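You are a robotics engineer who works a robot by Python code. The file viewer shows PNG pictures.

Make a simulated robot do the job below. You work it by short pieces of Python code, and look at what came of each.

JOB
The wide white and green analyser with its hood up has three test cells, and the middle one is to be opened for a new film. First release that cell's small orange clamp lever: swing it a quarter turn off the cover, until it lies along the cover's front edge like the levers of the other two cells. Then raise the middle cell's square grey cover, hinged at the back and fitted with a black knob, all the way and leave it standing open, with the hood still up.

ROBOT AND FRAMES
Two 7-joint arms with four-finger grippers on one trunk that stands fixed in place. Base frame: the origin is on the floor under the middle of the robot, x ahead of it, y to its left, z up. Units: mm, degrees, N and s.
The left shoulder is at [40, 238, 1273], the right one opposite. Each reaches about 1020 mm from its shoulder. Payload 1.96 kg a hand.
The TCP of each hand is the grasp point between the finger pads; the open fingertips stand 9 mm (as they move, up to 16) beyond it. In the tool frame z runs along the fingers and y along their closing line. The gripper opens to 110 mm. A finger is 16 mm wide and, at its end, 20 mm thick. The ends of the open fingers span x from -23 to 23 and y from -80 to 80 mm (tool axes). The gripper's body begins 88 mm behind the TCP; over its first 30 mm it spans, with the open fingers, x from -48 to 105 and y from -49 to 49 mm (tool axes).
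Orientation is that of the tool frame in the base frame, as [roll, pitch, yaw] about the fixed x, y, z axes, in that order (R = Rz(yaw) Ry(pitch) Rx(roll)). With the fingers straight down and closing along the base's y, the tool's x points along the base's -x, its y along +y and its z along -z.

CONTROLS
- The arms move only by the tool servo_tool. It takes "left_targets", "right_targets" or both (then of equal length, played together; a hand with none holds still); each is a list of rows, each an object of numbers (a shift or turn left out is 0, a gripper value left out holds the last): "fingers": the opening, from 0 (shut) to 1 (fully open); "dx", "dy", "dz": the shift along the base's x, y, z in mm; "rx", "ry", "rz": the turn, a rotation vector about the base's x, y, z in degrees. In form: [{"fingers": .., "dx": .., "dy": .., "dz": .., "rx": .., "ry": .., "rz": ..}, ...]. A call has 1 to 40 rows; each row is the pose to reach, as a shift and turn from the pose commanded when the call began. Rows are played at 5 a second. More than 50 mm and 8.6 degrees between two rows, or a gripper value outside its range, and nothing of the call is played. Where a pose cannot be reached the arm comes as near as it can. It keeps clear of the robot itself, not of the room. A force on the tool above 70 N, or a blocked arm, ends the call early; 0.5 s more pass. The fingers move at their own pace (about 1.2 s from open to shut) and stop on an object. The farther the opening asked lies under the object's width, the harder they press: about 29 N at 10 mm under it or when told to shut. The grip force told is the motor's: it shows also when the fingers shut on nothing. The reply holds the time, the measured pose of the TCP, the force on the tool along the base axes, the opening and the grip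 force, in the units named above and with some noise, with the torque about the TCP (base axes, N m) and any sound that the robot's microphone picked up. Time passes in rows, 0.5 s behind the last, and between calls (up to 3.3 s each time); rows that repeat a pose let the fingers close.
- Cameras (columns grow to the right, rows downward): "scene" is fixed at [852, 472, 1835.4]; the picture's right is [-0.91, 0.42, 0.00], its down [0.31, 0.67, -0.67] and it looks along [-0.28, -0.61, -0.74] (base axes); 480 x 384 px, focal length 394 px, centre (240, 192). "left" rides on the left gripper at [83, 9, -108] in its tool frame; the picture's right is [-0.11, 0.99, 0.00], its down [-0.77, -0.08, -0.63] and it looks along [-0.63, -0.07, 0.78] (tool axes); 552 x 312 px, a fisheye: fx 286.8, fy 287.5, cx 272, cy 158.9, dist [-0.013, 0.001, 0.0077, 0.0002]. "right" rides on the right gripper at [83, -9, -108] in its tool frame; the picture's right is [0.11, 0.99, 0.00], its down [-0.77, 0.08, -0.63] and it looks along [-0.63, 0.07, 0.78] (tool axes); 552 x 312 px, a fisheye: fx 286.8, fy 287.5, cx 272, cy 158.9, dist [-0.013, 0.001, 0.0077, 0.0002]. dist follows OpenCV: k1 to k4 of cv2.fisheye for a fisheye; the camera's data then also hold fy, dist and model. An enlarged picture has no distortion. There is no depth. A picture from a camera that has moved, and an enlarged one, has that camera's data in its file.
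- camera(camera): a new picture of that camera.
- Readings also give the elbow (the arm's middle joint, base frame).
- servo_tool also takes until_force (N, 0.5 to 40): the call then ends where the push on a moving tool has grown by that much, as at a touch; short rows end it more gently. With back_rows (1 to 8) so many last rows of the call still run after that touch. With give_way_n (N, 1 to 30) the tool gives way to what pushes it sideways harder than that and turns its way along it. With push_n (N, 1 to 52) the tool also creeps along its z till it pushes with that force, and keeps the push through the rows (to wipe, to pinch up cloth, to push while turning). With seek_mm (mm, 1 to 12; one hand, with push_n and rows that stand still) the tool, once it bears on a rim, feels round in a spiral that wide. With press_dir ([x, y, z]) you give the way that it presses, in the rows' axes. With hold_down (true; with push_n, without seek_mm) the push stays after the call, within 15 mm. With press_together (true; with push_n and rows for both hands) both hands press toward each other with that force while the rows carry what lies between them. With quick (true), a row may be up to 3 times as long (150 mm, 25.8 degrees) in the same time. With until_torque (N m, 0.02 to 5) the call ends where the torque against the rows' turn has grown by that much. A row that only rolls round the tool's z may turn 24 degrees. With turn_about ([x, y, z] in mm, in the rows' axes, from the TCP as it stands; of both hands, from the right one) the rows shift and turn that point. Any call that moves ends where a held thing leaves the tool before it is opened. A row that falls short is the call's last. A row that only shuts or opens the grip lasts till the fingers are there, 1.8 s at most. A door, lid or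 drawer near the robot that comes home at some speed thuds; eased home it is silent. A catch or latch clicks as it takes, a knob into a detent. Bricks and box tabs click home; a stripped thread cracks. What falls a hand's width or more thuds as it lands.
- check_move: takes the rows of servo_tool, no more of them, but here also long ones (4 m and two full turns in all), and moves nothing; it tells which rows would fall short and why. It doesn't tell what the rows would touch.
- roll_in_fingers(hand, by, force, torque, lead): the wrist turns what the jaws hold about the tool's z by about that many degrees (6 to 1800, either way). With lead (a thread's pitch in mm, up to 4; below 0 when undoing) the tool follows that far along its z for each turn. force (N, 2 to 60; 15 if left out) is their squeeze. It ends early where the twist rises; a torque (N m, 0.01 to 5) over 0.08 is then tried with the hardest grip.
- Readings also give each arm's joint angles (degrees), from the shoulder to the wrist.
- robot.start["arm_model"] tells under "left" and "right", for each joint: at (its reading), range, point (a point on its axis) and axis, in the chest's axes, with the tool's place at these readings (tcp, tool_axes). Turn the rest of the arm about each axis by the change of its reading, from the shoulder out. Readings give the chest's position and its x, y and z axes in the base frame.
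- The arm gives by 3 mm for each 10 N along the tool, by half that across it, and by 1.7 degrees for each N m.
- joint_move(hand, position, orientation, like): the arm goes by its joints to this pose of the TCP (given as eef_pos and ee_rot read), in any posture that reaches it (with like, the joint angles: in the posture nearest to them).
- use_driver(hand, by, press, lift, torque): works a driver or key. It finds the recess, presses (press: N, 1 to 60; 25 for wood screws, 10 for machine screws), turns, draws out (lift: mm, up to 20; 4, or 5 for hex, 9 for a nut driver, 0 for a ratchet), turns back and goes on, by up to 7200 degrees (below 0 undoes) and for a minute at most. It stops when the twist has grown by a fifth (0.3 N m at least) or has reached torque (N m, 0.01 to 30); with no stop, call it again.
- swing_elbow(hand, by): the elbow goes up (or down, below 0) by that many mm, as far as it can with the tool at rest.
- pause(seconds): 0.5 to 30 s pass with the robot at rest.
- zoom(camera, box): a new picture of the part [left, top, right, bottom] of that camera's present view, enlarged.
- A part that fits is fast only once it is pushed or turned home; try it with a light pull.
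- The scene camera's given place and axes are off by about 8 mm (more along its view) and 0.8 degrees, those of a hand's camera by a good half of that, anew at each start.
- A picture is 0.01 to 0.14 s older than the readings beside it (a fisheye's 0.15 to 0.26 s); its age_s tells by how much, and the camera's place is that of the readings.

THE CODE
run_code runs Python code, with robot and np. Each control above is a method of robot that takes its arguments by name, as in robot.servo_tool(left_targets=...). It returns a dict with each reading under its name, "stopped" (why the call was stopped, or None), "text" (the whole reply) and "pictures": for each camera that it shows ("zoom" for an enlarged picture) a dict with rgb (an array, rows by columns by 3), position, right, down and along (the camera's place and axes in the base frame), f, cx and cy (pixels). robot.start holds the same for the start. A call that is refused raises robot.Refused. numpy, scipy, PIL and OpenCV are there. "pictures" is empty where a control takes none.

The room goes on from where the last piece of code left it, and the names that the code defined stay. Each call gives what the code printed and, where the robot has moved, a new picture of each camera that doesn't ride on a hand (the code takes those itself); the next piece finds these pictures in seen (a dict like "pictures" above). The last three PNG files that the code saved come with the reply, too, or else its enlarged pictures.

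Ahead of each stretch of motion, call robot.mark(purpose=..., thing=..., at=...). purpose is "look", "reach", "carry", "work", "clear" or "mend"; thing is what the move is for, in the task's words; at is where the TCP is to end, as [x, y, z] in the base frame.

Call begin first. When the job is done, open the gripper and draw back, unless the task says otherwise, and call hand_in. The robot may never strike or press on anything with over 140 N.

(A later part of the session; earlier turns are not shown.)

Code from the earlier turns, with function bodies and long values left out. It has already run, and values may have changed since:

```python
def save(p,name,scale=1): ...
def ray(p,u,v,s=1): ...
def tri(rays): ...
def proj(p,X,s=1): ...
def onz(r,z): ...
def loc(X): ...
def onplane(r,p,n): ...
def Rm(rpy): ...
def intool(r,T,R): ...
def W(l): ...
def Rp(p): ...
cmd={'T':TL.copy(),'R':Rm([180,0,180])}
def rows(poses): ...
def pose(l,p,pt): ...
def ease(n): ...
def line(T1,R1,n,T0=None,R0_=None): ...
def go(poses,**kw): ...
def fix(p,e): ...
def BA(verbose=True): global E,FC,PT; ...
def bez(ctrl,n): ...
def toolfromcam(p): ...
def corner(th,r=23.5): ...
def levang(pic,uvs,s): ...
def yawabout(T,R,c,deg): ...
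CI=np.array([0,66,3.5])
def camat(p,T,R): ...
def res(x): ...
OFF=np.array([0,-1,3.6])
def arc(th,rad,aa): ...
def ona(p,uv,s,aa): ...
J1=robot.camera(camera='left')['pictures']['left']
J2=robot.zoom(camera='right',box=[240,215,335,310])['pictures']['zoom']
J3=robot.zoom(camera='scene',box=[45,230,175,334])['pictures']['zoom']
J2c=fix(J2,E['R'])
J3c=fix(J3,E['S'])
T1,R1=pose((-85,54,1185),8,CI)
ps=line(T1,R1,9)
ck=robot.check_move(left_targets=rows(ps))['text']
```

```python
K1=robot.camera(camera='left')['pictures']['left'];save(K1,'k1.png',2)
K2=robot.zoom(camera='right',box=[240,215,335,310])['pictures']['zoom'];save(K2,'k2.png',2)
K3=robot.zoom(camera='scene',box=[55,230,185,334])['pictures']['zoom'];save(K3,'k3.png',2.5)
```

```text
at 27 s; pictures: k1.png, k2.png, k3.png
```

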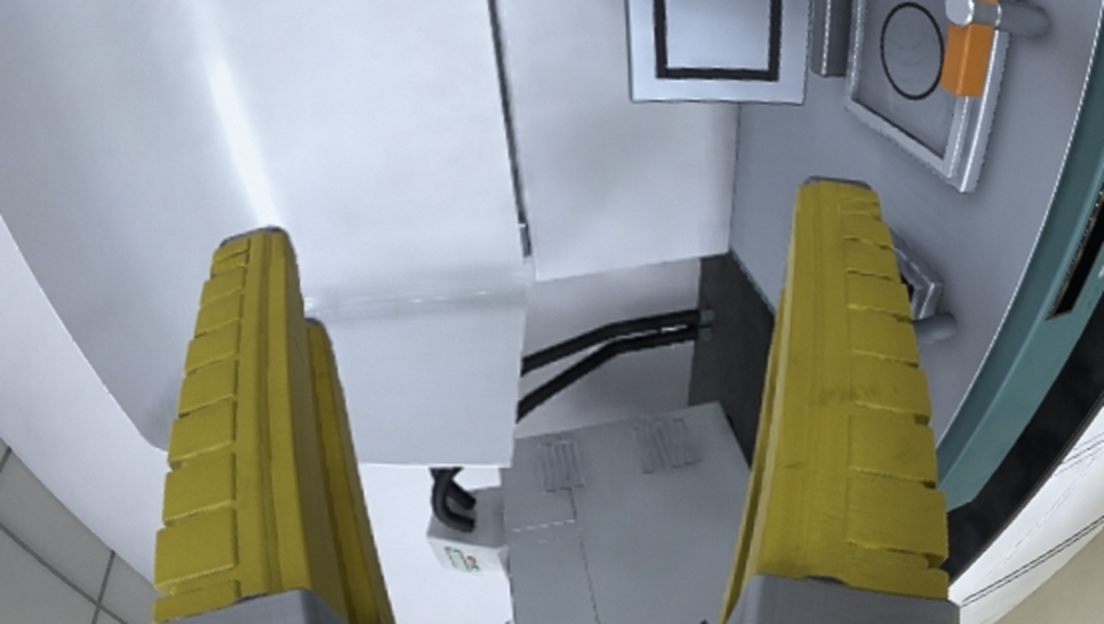

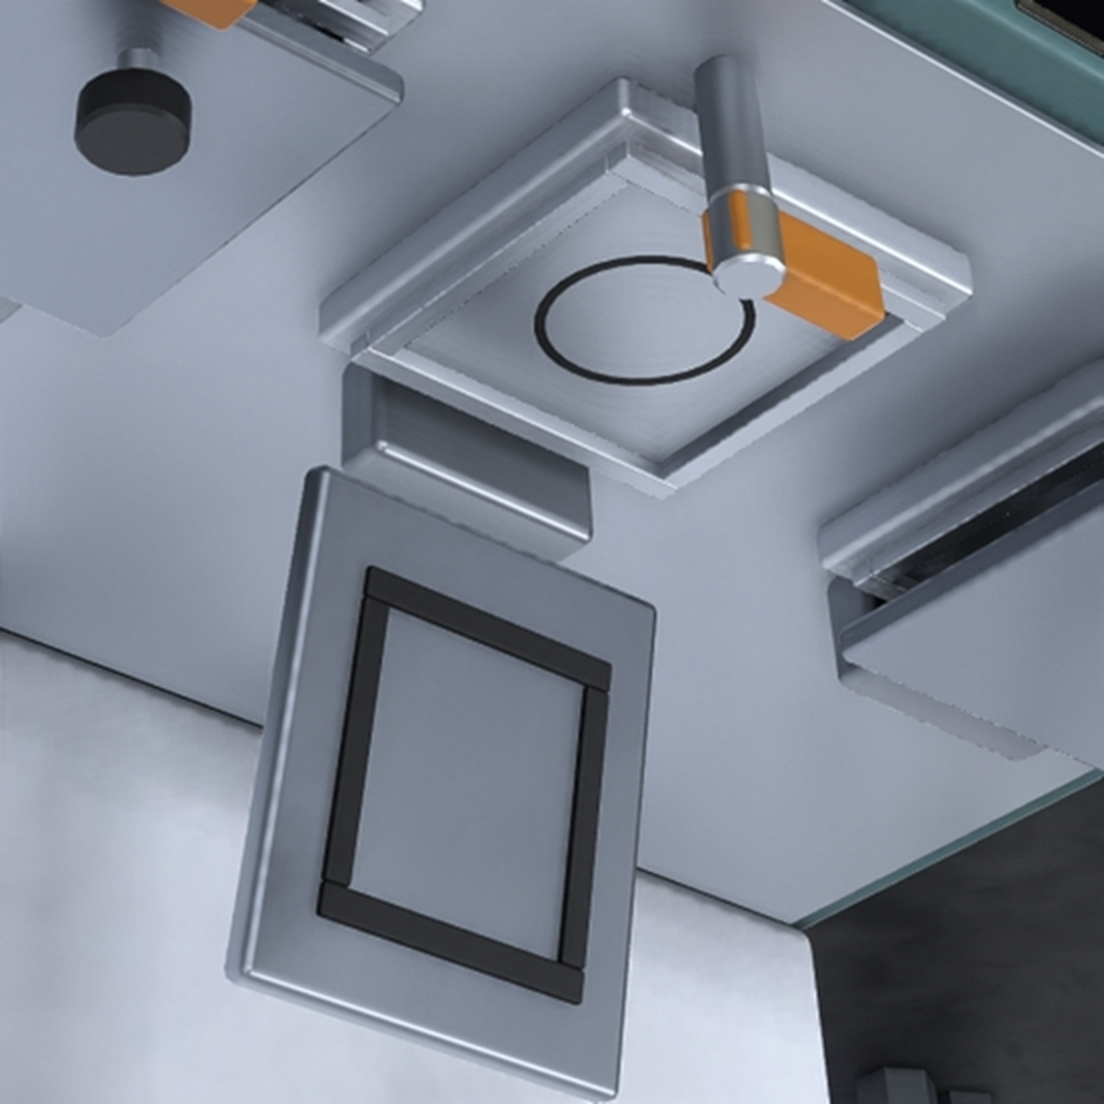

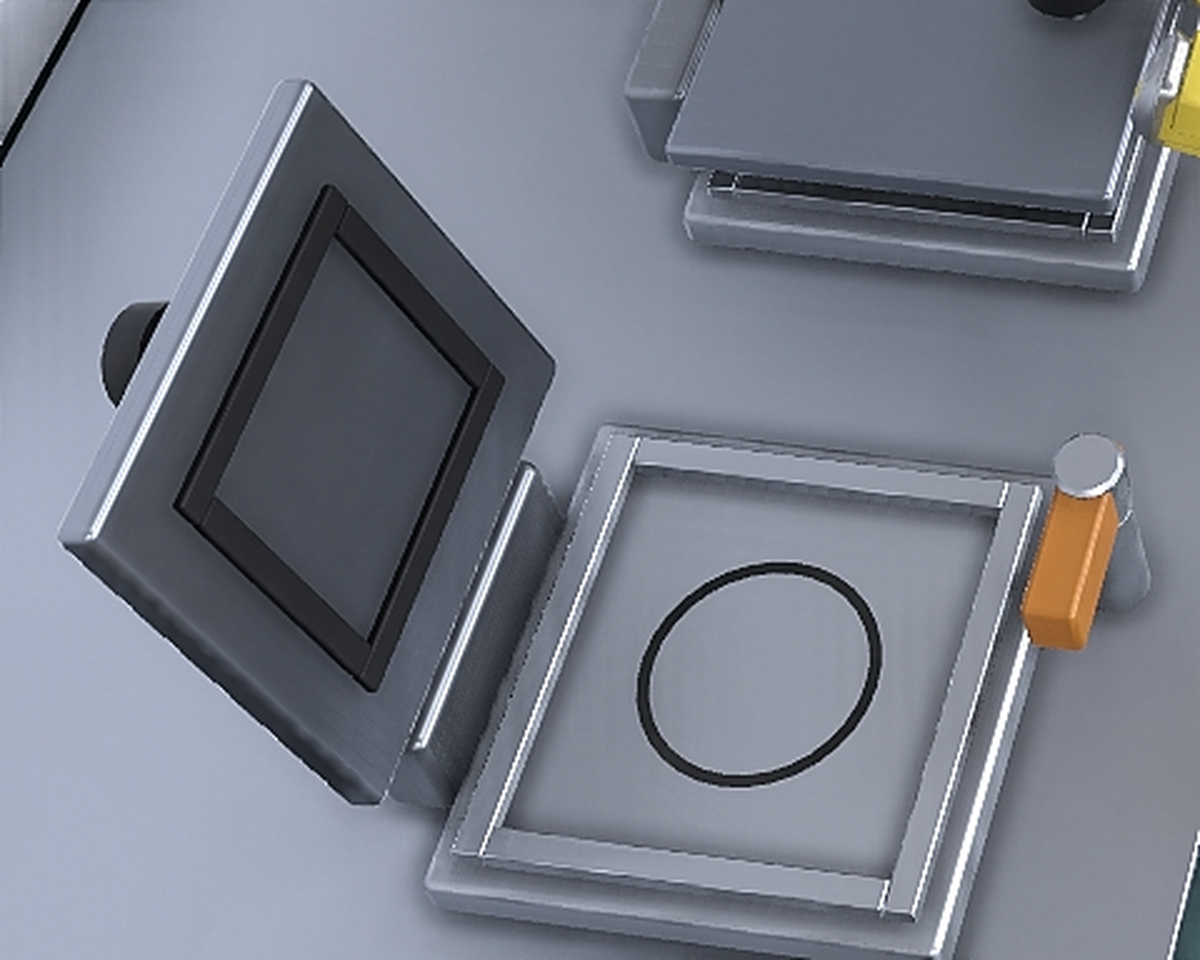

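Request:
hand_in()

```text
Handed in.
```

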